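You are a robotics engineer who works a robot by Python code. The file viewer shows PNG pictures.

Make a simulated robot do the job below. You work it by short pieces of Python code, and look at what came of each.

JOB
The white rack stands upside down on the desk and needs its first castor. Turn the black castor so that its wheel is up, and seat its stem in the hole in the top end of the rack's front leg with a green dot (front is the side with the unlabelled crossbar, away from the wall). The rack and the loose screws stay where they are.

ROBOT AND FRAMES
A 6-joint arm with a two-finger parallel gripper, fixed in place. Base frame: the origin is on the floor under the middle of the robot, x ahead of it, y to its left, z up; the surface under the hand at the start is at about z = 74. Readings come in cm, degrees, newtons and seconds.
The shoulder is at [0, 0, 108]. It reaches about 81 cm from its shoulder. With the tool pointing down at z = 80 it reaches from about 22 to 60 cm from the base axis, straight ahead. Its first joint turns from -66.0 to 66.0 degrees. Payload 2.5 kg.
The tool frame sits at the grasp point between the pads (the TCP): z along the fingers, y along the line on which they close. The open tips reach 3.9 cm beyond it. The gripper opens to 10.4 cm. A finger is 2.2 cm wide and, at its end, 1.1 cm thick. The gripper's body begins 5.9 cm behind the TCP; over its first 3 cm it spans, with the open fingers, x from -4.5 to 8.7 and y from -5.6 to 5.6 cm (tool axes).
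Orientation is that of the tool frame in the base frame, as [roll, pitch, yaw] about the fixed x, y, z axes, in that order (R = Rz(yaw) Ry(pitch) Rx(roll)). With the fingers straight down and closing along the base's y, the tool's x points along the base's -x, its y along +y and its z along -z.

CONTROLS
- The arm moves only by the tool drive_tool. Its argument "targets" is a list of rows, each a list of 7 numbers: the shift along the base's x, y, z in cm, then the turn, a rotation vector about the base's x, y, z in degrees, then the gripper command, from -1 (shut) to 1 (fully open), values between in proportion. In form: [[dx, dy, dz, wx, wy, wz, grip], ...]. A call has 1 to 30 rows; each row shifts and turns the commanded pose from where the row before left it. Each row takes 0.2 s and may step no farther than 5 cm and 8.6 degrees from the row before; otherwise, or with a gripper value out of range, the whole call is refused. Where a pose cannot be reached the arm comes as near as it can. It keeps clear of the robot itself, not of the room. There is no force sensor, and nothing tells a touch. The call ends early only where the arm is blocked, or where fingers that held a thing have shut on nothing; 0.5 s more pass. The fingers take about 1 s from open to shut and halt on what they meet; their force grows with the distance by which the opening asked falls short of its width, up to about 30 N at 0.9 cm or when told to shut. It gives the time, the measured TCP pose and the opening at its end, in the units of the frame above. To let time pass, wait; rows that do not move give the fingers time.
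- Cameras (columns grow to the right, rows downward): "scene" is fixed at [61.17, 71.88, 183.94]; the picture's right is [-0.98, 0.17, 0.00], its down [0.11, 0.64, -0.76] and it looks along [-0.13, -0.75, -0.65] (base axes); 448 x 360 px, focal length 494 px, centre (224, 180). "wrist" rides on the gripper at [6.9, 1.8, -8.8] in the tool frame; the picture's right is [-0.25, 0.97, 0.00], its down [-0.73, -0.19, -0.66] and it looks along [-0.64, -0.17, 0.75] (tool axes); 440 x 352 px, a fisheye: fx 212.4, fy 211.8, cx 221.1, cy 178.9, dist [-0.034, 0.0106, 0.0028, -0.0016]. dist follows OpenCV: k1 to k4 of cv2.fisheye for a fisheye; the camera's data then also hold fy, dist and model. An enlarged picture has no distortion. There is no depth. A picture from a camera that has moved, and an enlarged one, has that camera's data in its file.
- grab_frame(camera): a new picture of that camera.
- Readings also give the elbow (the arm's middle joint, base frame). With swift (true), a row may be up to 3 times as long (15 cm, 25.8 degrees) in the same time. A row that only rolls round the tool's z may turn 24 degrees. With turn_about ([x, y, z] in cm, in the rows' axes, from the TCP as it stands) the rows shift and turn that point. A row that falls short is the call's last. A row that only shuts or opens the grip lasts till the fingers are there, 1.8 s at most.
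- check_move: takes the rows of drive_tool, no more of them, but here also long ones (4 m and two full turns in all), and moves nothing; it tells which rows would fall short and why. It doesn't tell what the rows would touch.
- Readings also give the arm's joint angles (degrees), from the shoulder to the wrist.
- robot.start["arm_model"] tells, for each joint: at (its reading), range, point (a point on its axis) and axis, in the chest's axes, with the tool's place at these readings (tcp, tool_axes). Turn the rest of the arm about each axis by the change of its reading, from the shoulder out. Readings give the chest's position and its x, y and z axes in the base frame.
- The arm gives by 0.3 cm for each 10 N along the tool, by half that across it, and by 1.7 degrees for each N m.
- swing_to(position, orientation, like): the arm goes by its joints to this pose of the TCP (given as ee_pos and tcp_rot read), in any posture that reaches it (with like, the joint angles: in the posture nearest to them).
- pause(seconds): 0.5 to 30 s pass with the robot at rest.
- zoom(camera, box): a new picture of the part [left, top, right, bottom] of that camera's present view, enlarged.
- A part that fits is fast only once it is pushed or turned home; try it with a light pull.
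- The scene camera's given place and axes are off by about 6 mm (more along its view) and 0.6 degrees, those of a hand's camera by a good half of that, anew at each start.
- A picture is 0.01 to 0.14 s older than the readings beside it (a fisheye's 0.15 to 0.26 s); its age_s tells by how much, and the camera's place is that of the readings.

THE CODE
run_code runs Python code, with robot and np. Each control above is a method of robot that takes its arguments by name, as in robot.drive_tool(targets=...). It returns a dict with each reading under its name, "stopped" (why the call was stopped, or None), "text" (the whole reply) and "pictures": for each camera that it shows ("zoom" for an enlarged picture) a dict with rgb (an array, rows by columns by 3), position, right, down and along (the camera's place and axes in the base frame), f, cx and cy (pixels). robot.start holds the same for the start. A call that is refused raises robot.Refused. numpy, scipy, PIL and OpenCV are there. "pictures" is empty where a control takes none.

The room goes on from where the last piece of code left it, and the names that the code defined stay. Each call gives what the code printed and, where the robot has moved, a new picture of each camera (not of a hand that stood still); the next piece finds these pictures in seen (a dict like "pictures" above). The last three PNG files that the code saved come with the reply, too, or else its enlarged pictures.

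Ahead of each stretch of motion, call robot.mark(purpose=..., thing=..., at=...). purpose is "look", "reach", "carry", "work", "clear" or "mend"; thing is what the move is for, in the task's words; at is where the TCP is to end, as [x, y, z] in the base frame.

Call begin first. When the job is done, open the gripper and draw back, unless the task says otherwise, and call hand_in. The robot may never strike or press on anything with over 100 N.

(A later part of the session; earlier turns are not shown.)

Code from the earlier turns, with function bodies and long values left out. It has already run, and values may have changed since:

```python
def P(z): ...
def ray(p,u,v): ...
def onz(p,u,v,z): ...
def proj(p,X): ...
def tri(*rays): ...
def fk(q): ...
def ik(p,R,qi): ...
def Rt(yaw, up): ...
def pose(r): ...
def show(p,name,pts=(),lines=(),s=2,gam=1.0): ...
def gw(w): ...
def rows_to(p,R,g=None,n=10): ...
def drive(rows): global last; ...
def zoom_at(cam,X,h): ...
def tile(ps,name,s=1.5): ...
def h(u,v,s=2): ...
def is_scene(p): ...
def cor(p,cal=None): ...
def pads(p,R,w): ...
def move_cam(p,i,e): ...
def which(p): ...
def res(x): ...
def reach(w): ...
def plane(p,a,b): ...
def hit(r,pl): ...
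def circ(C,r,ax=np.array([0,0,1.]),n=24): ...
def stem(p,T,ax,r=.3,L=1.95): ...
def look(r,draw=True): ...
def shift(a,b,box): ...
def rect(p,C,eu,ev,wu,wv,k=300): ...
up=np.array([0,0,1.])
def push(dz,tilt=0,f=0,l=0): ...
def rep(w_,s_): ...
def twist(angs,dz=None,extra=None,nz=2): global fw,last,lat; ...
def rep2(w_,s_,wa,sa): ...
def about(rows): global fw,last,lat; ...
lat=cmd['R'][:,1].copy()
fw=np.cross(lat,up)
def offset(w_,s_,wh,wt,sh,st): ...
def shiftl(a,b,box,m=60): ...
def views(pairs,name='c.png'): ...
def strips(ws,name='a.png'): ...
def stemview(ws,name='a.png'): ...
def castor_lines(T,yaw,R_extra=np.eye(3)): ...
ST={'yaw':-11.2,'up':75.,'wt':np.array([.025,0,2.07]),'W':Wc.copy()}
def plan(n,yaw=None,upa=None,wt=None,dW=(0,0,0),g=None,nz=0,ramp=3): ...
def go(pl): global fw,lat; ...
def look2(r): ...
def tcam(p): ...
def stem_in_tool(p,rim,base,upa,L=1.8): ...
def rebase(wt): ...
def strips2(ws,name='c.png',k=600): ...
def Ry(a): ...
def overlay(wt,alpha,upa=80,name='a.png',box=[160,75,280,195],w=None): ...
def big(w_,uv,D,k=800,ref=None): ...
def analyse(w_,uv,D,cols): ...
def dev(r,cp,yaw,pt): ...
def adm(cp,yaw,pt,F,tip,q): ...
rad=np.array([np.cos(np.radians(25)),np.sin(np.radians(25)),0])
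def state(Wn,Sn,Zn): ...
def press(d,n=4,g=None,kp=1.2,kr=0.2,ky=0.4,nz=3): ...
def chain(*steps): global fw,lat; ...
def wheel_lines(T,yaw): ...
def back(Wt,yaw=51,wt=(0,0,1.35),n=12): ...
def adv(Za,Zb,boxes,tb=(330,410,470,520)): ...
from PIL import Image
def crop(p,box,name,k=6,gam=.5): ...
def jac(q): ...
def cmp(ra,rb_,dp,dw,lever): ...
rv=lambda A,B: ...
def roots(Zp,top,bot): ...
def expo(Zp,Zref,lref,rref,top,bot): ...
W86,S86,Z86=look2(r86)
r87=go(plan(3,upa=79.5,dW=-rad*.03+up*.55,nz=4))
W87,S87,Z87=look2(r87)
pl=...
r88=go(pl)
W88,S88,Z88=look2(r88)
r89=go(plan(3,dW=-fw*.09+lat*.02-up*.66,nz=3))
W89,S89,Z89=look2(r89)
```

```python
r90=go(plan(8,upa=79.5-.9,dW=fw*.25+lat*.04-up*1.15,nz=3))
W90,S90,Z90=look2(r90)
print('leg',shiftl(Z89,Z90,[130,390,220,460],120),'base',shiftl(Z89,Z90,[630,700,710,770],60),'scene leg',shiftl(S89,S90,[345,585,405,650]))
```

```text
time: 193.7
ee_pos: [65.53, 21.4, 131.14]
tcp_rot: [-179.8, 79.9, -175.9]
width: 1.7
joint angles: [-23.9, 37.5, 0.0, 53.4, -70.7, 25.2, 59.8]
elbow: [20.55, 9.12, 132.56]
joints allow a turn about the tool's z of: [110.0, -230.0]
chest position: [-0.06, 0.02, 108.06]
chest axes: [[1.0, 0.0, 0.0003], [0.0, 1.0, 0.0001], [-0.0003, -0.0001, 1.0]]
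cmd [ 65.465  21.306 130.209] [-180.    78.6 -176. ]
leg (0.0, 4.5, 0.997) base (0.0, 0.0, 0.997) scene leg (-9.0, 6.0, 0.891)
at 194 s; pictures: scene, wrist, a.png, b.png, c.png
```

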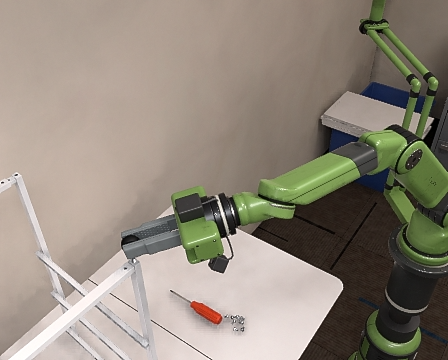

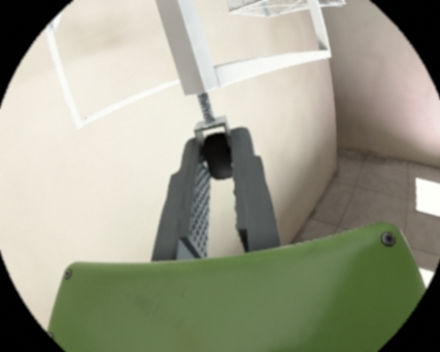

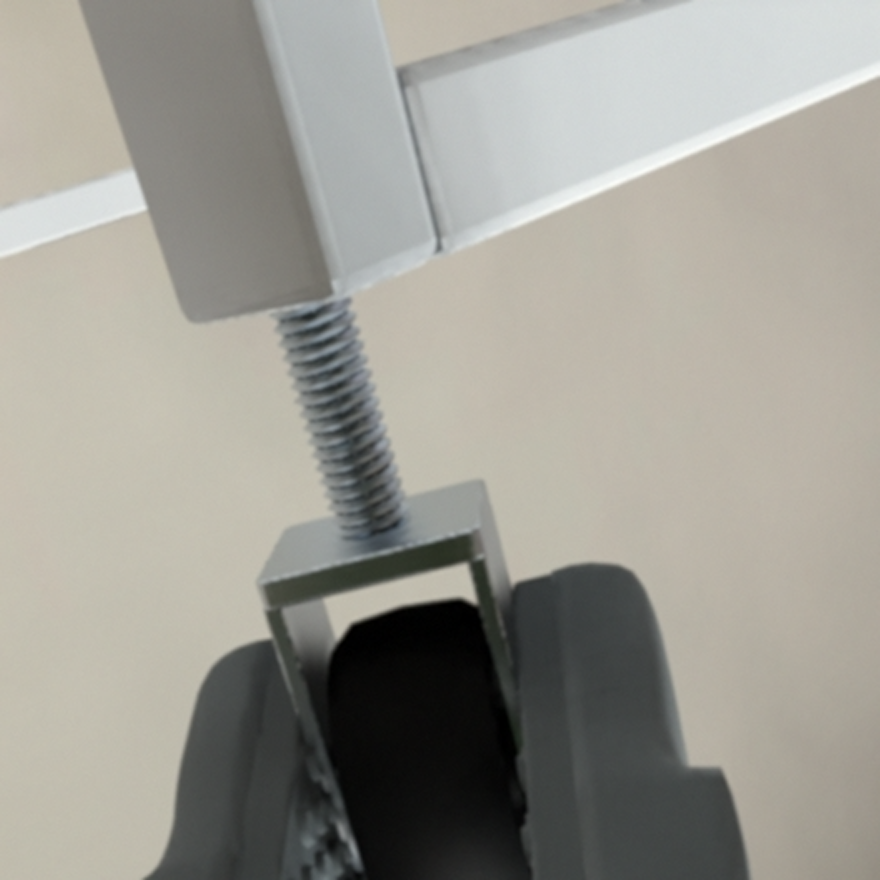

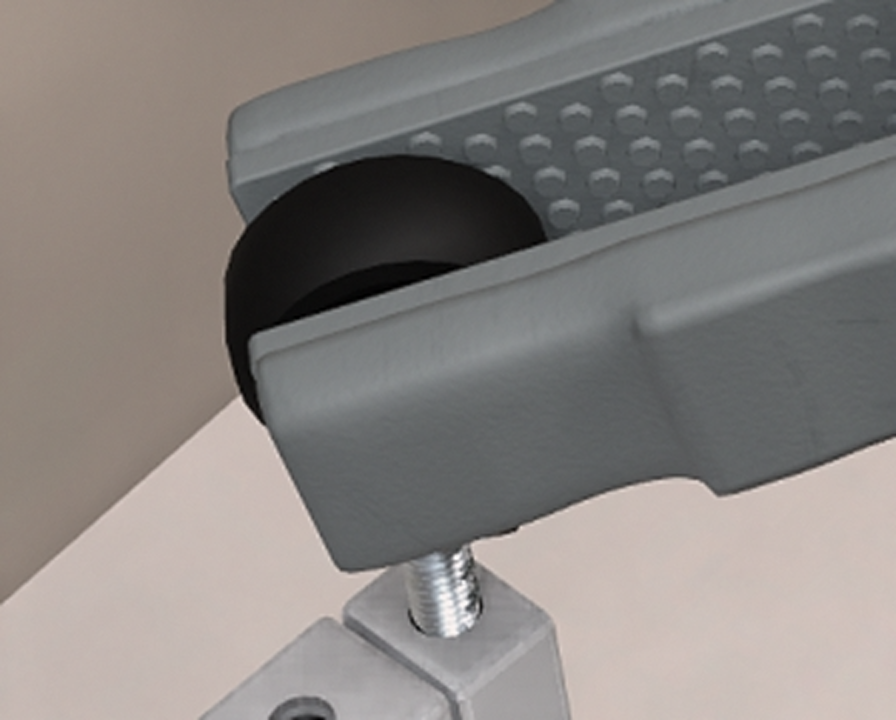

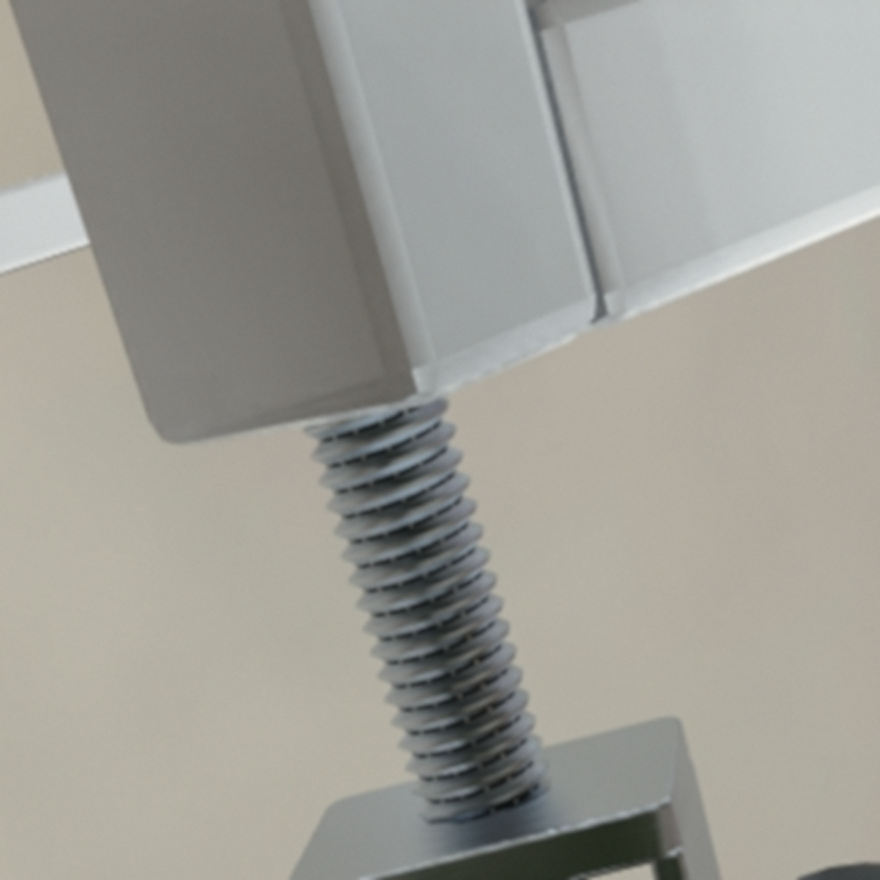

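```python
r91=go(plan(4,upa=79.45,dW=-fw*.22-lat*.03+up*1.05,nz=2))
W91,S91,Z91=look2(r91)
print('leg',shiftl(Z90,Z91,[130,390,220,460],120),'scene leg',shiftl(S88,S91,[345,585,405,650]))
H91=onz(S91,*h(451,606),127.07)
show(S91,'b.png',lines=castor_lines(H91-.2*up,94)+wheel_lines(H91-.2*up,94),gam=.6)
```

```text
time: 195.0
ee_pos: [65.5, 21.36, 131.16]
tcp_rot: [179.6, 79.5, -176.8]
width: 1.7
joint angles: [-24.0, 37.6, 0.0, 53.0, -69.6, 26.2, 58.4]
elbow: [20.31, 9.07, 132.52]
joints allow a turn about the tool's z of: [110.0, -230.0]
chest position: [-0.04, 0.03, 108.06]
chest axes: [[1.0, 0.0, 0.0001], [0.0, 1.0, 0.0], [-0.0001, 0.0, 1.0]]
cmd [ 65.244  21.261 131.24 ] [-180.     79.45 -176.  ]
leg (-1.0, -2.5, 0.997) scene leg (1.0, 0.0, 0.89)
at 195 s; pictures: scene, wrist, a.png, c.png, b.png
```

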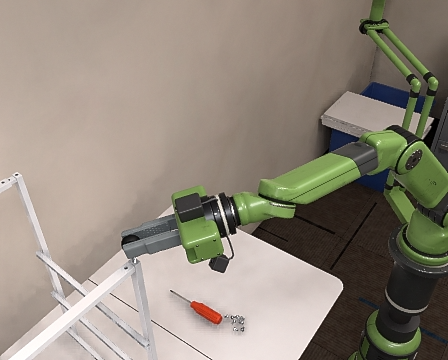

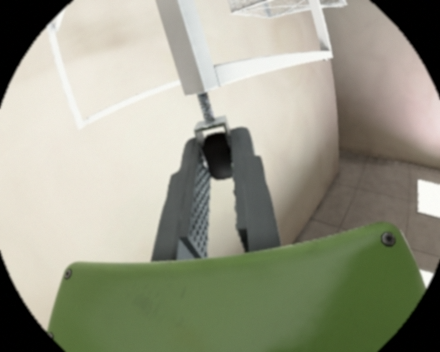

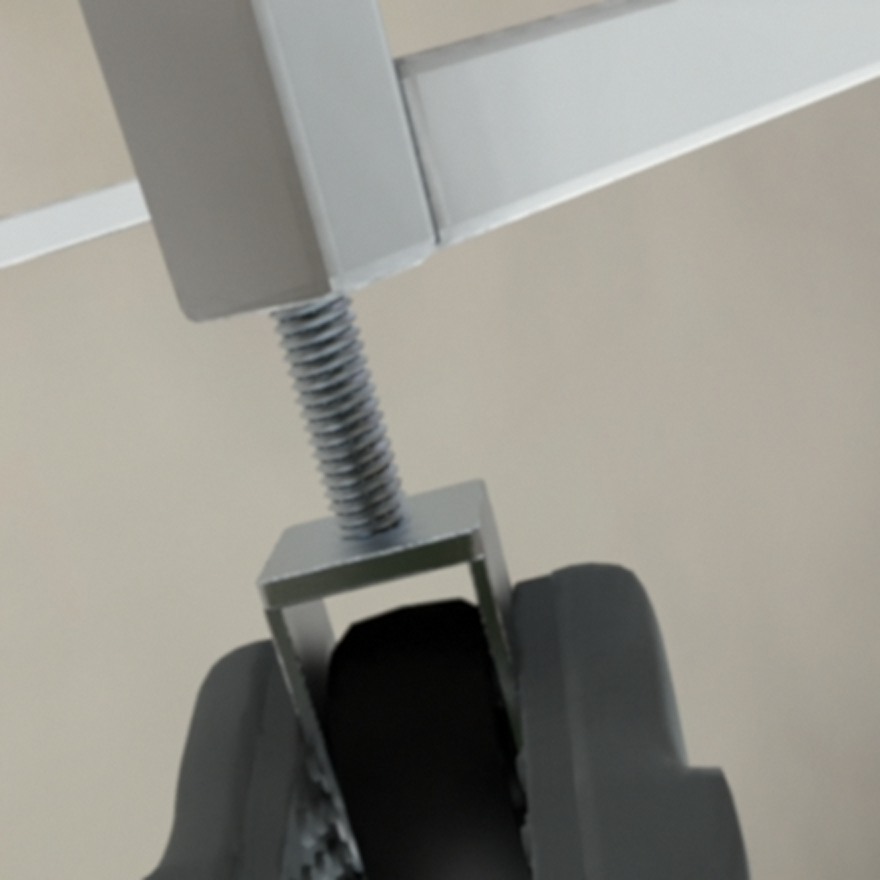

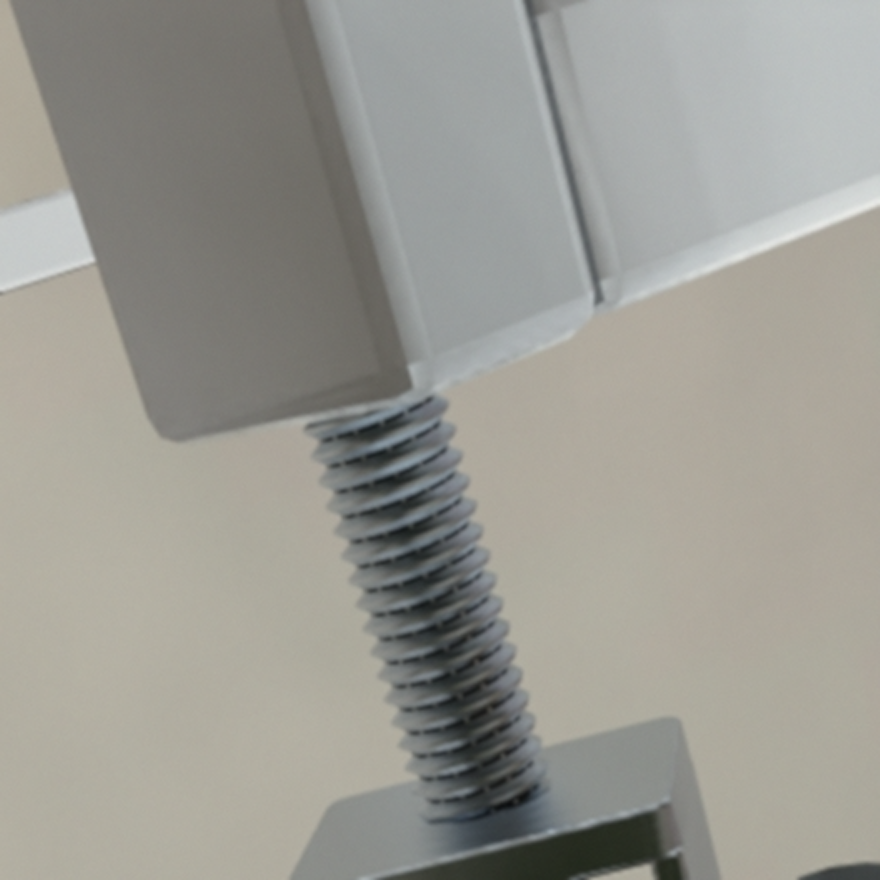

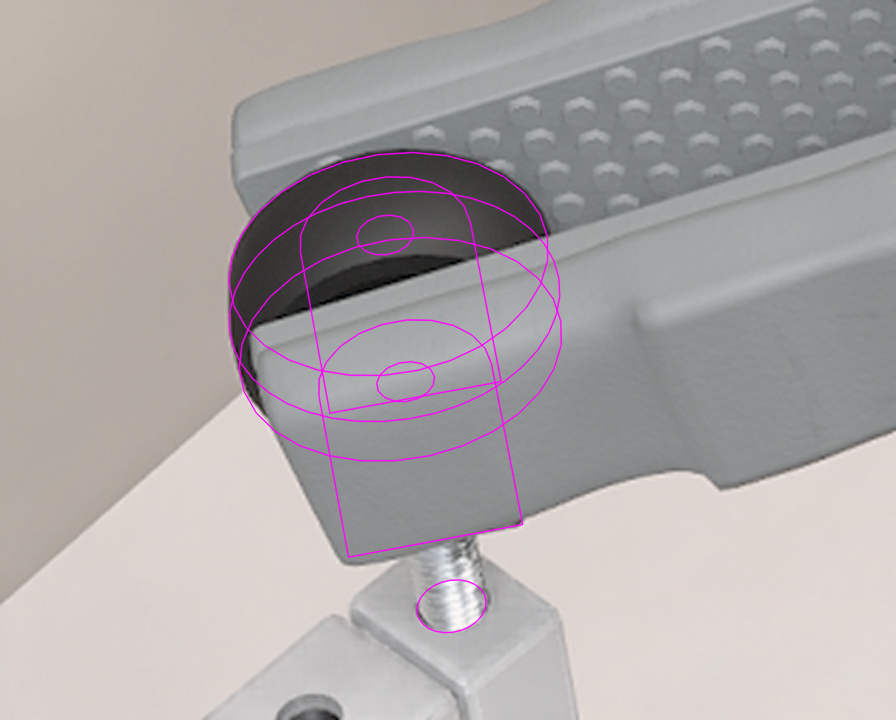

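```python
robot.mark(purpose='clear',thing='black castor',at=[52.5,19.0,133.0])
r92=go(chain(dict(n=1,g=gw(2.3),nz=1),dict(n=1,g=gw(5.0),nz=1)))
W92,S92,Z92=look2(r92)
```

```text
time: 196.6
ee_pos: [65.56, 21.3, 131.01]
tcp_rot: [179.8, 79.4, -176.6]
width: 4.95
joint angles: [-24.0, 37.6, 0.0, 53.3, -70.1, 26.1, 59.0]
elbow: [20.31, 9.07, 132.52]
joints allow a turn about the tool's z of: [110.0, -230.0]
chest position: [-0.03, 0.03, 108.06]
chest axes: [[1.0, 0.0, 0.0], [0.0, 1.0, 0.0], [0.0, 0.0, 1.0]]
cmd [ 65.244  21.261 131.24 ] [-180.     79.45 -176.  ]
at 197 s; pictures: scene, wrist, a.png, b.png, c.png
```

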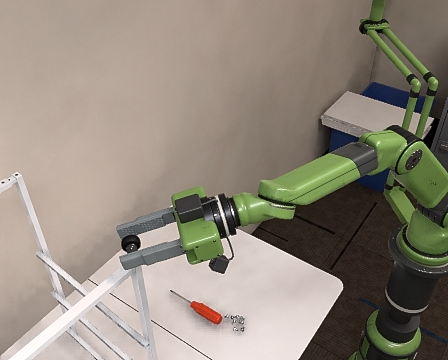

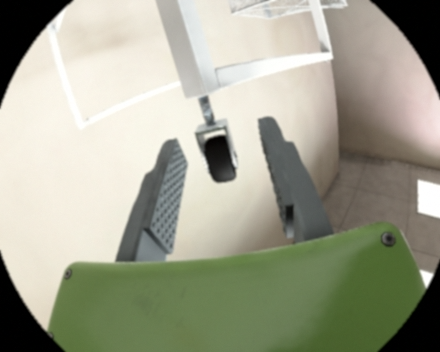

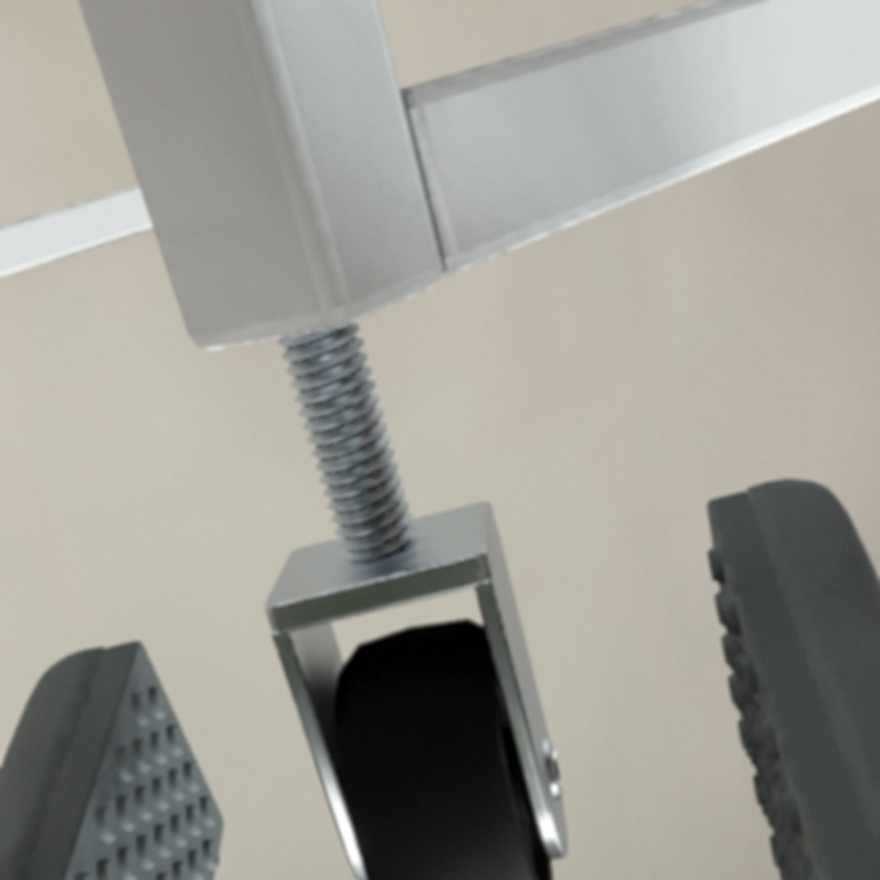

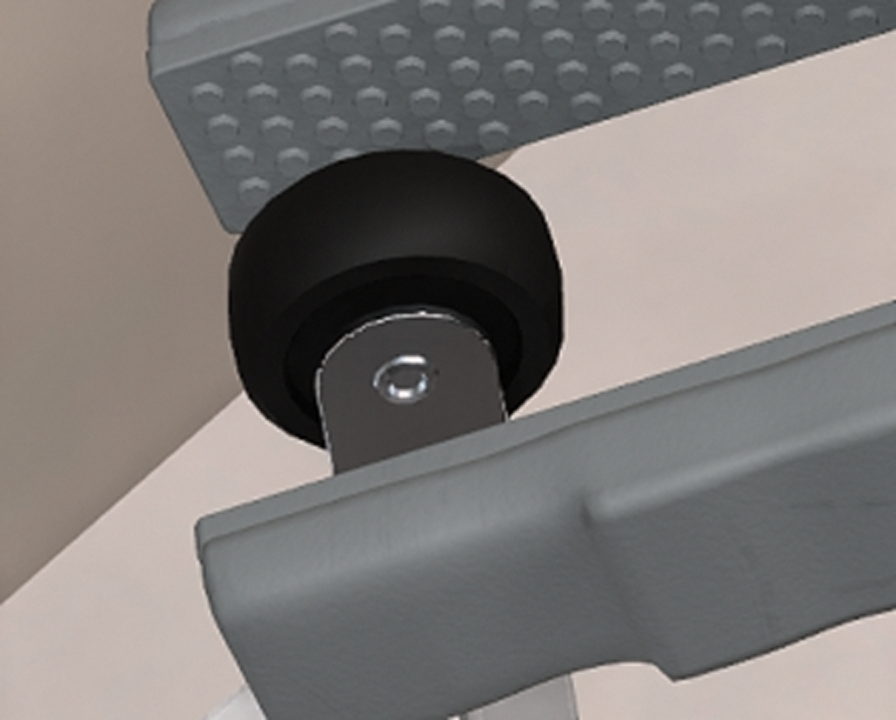

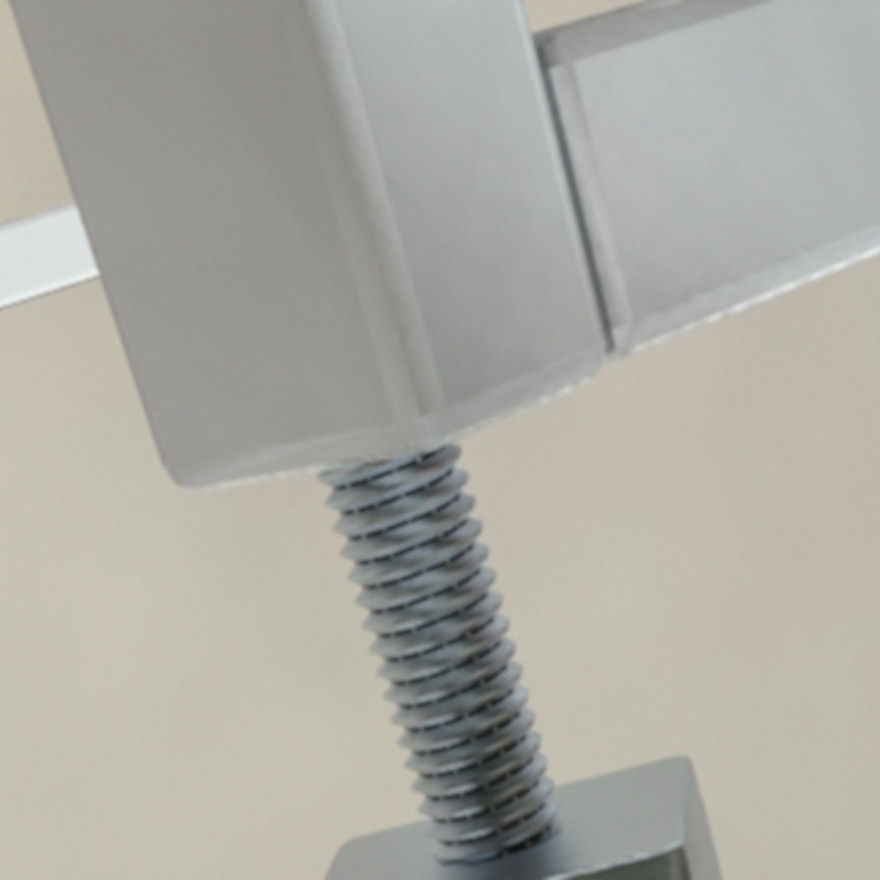

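```python
pl=plan(8,upa=76,dW=-fw*14+up*1.5,g=1,nz=1)
robot.mark(purpose='clear',thing='black castor',at=[float(x) for x in pl[2][-1][0].round(1)])
chk=robot.check_move(targets=pl[0])['text'];print(chk)
q=np.array(r92['joint angles']);ok=True
for p,R in pl[2]:
    q2,e=ik(p,R,q);print(q2.round(0),e);ok&=e<.01 and np.abs(q2-q).max()<30;q=q2
if ok and 'every row' in chk:
    r93=go(pl)
    S93=cor(P(robot.zoom(camera='scene',box=[108,226,160,268])));show(S93,'b.png')
    show(P(robot.zoom(camera='scene',box=[0,150,260,360])),'a.png')
```

```text
every row is in reach
[-24.  36.   0.  56. -72.  25.  61.] 0.0
[-25.  33.   0.  61. -75.  25.  65.] 0.0
[-26.  28.   0.  68. -80.  26.  70.] 0.0
[-27.  23.   0.  74. -83.  27.  74.] 0.0
[-29.  19.   0.  80. -85.  28.  76.] 0.0
[-30.  15.   0.  85. -86.  30.  76.] 0.0
[-31.  12.   0.  87. -86.  31.  76.] 0.0
[-31.  12.   0.  88. -86.  31.  76.] 0.0
time: 198.6
ee_pos: [51.6, 20.28, 132.65]
tcp_rot: [-178.9, 75.9, -175.0]
width: 10.33
joint angles: [-31.2, 12.2, 0.0, 87.7, -86.4, 31.5, 75.9]
elbow: [8.06, 5.04, 139.74]
joints allow a turn about the tool's z of: [90.0, -250.0]
chest position: [-0.03, 0.03, 108.06]
chest axes: [[1.0, 0.0, 0.0], [0.0, 1.0, 0.0], [0.0, 0.0, 1.0]]
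cmd [ 51.293  20.285 132.819] [-180.   76. -176.]
at 199 s; pictures: scene, wrist, b.png, a.png
```

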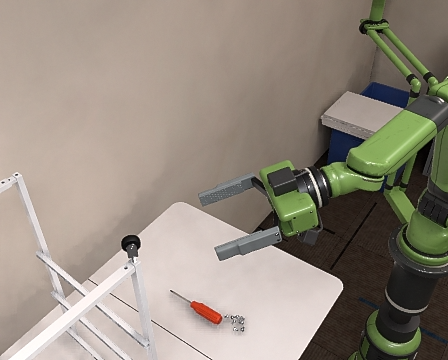

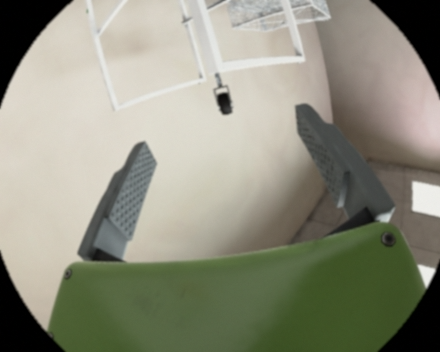

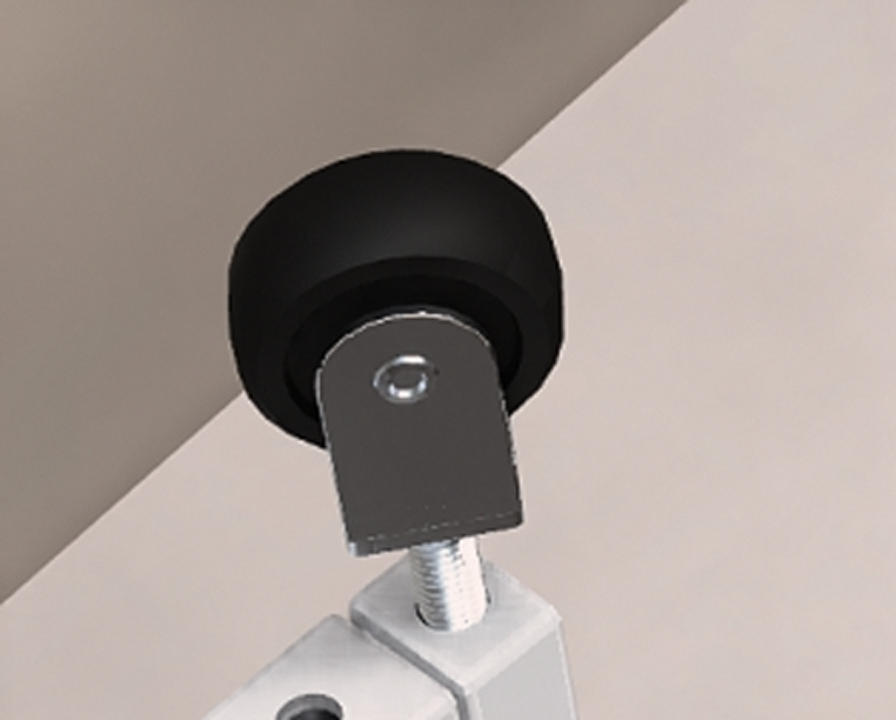

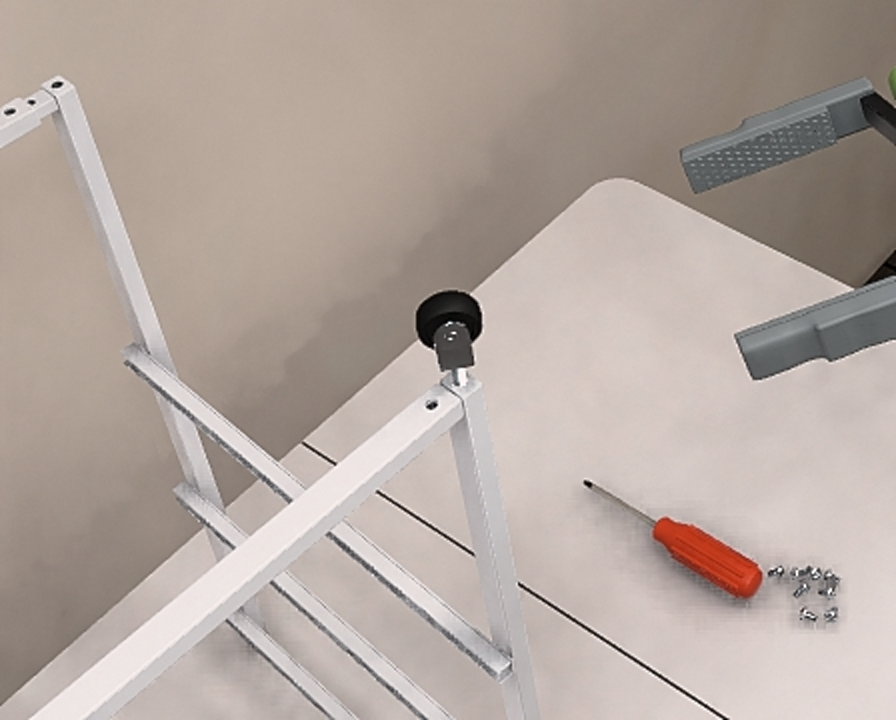

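```python
r94=robot.pause(seconds=2)
S94=cor(P(robot.zoom(camera='scene',box=[108,226,160,268])))
print('castor moved px',shiftl(S93,S94,[220,140,570,560]))
Hf=onz(S94,*h(452,605),127.07);print('hole',Hf,'shift',Hf-np.array([66.64,21.34,127.07]))
a=np.array(robot.start['pictures']['scene']['rgb']).astype(np.uint8);b=np.array(robot.grab_frame(camera='scene')['pictures']['scene']['rgb']).astype(np.uint8)
Image.fromarray(np.hstack([a,b])).resize((1792,720)).save('a.png')
show(P(robot.zoom(camera='wrist',box=[90,0,260,130])),'b.png')
Image.fromarray(np.array(robot.start['pictures']['wrist']['rgb']).astype(np.uint8)).resize((1320,1056)).save('c.png')
```

```text
castor moved px (0.0, 0.0, 1.0)
hole [ 66.804  21.443 127.07 ] shift [0.164 0.103 0.   ]
at 201 s; pictures: scene, wrist, a.png, b.png, c.png
```

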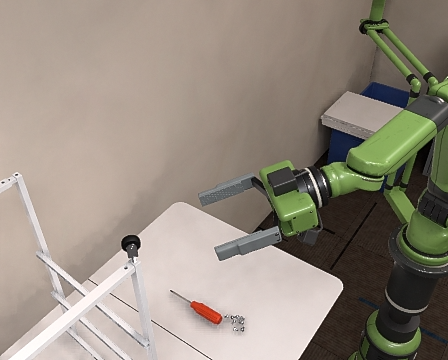

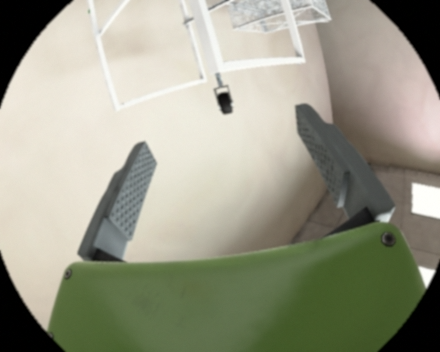

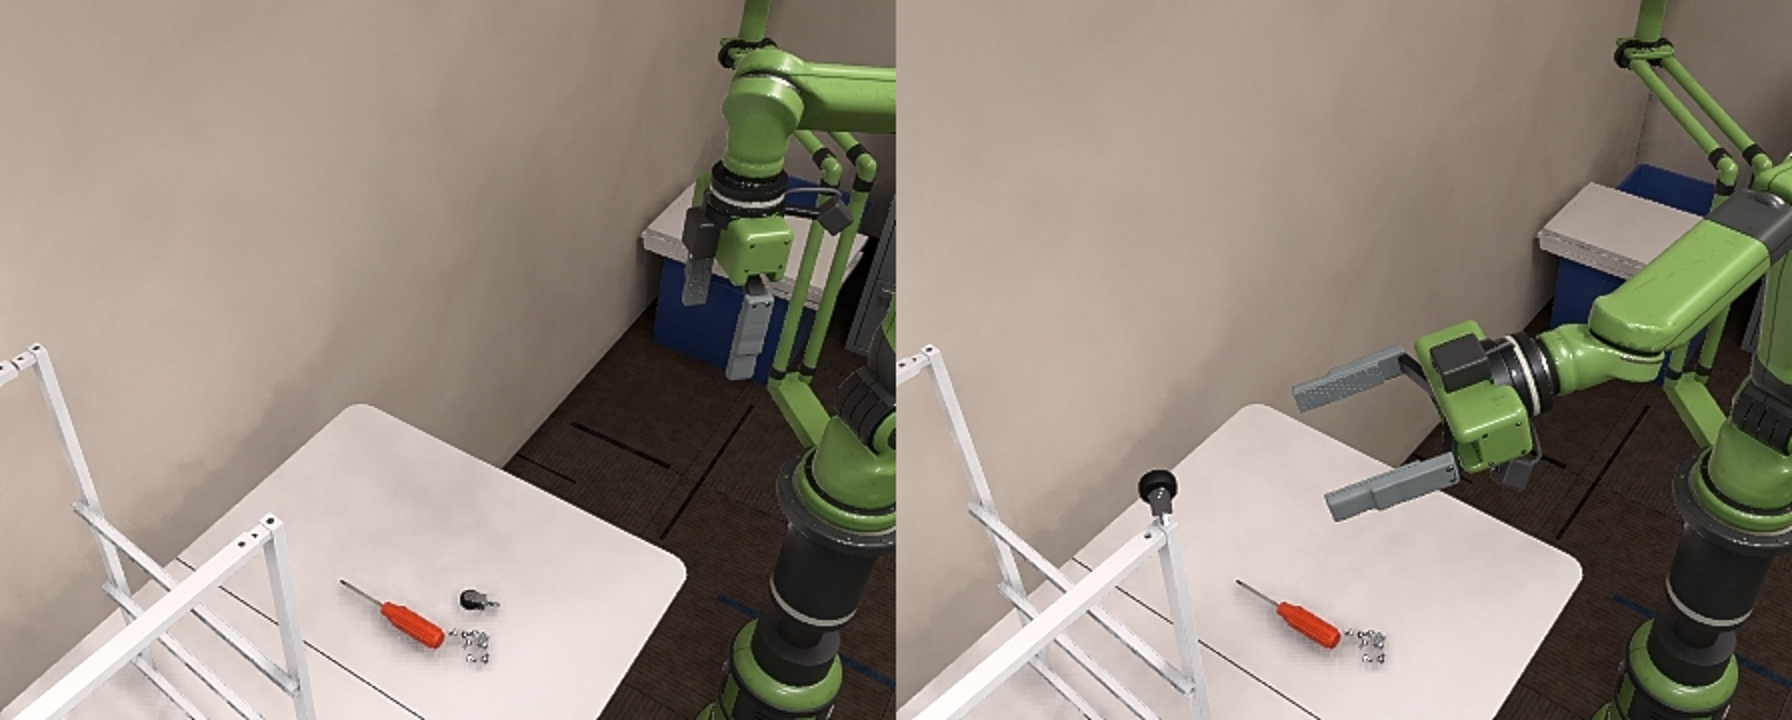

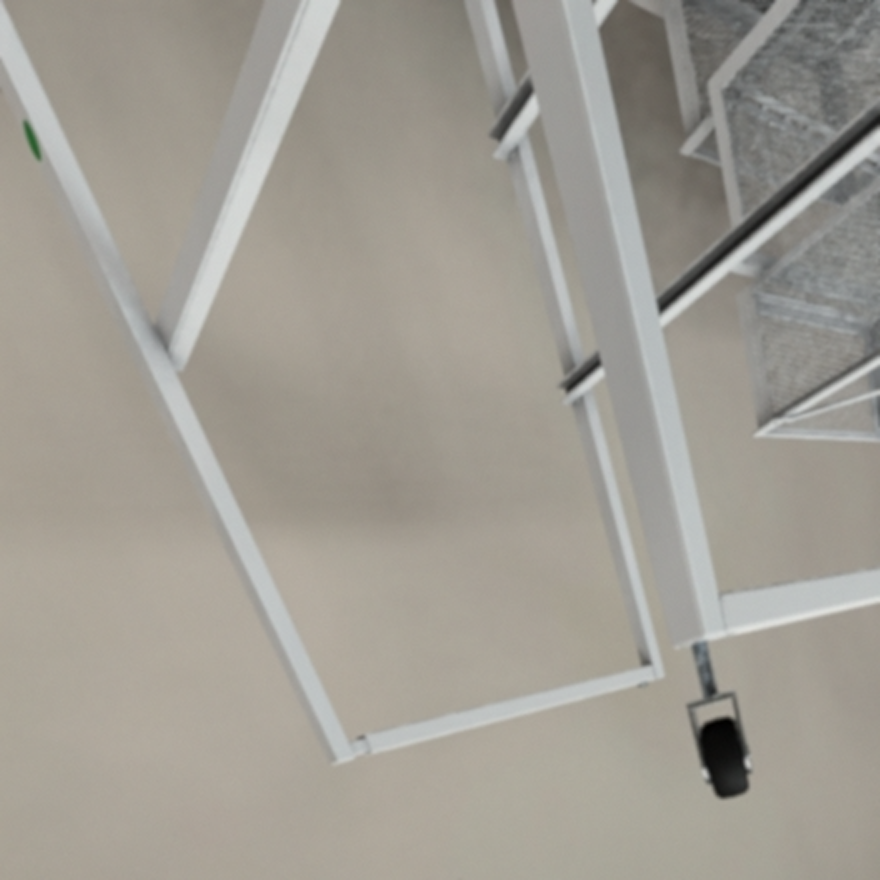

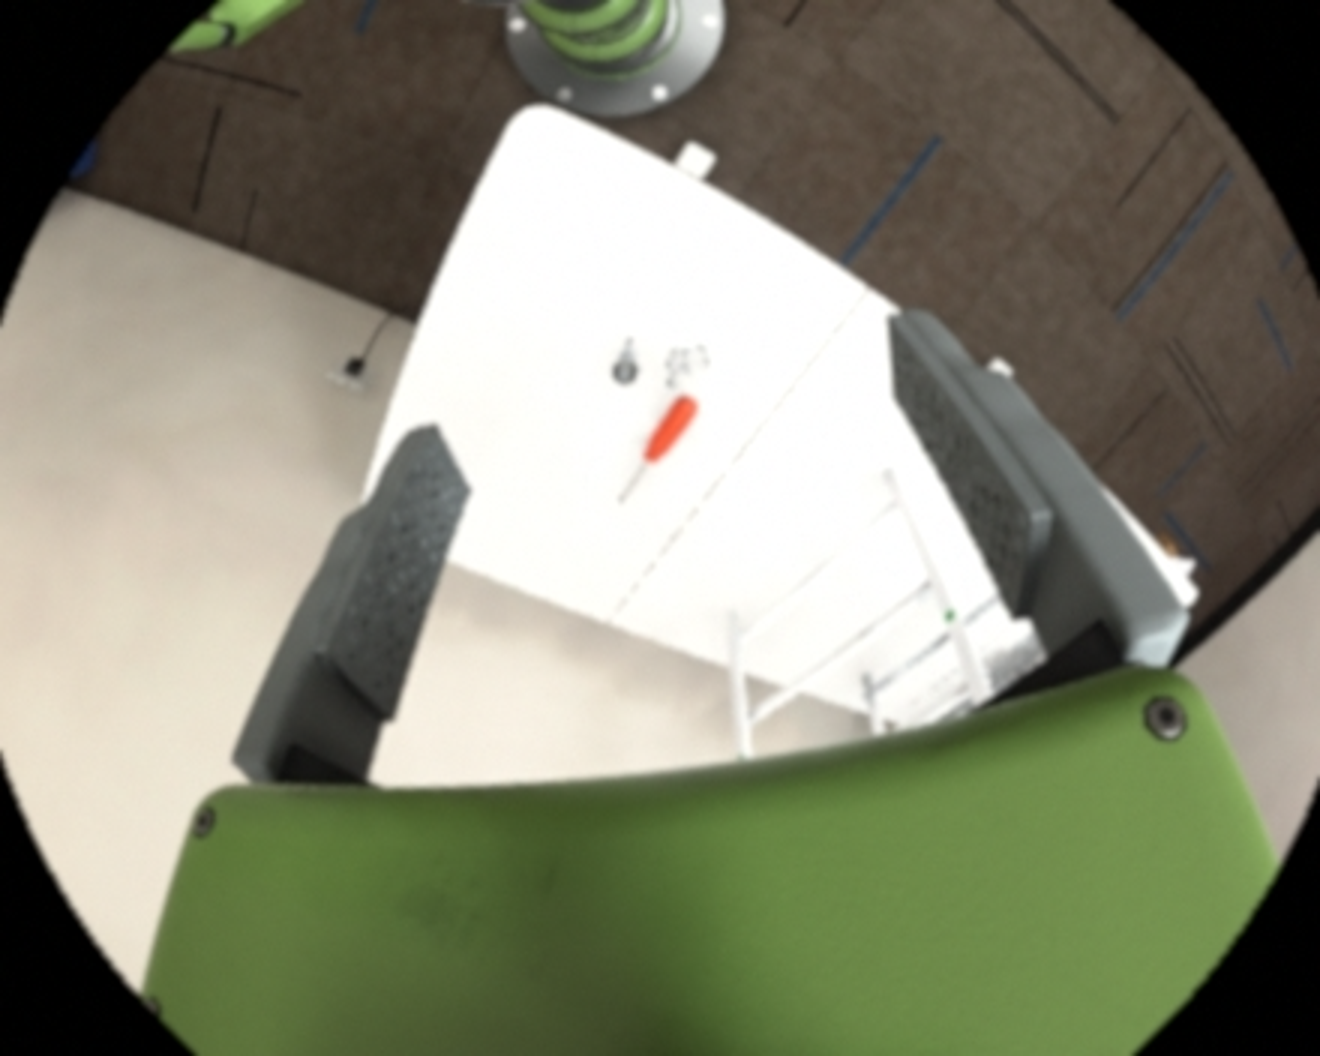

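Request:
hand_in()

```text
Handed in.
```

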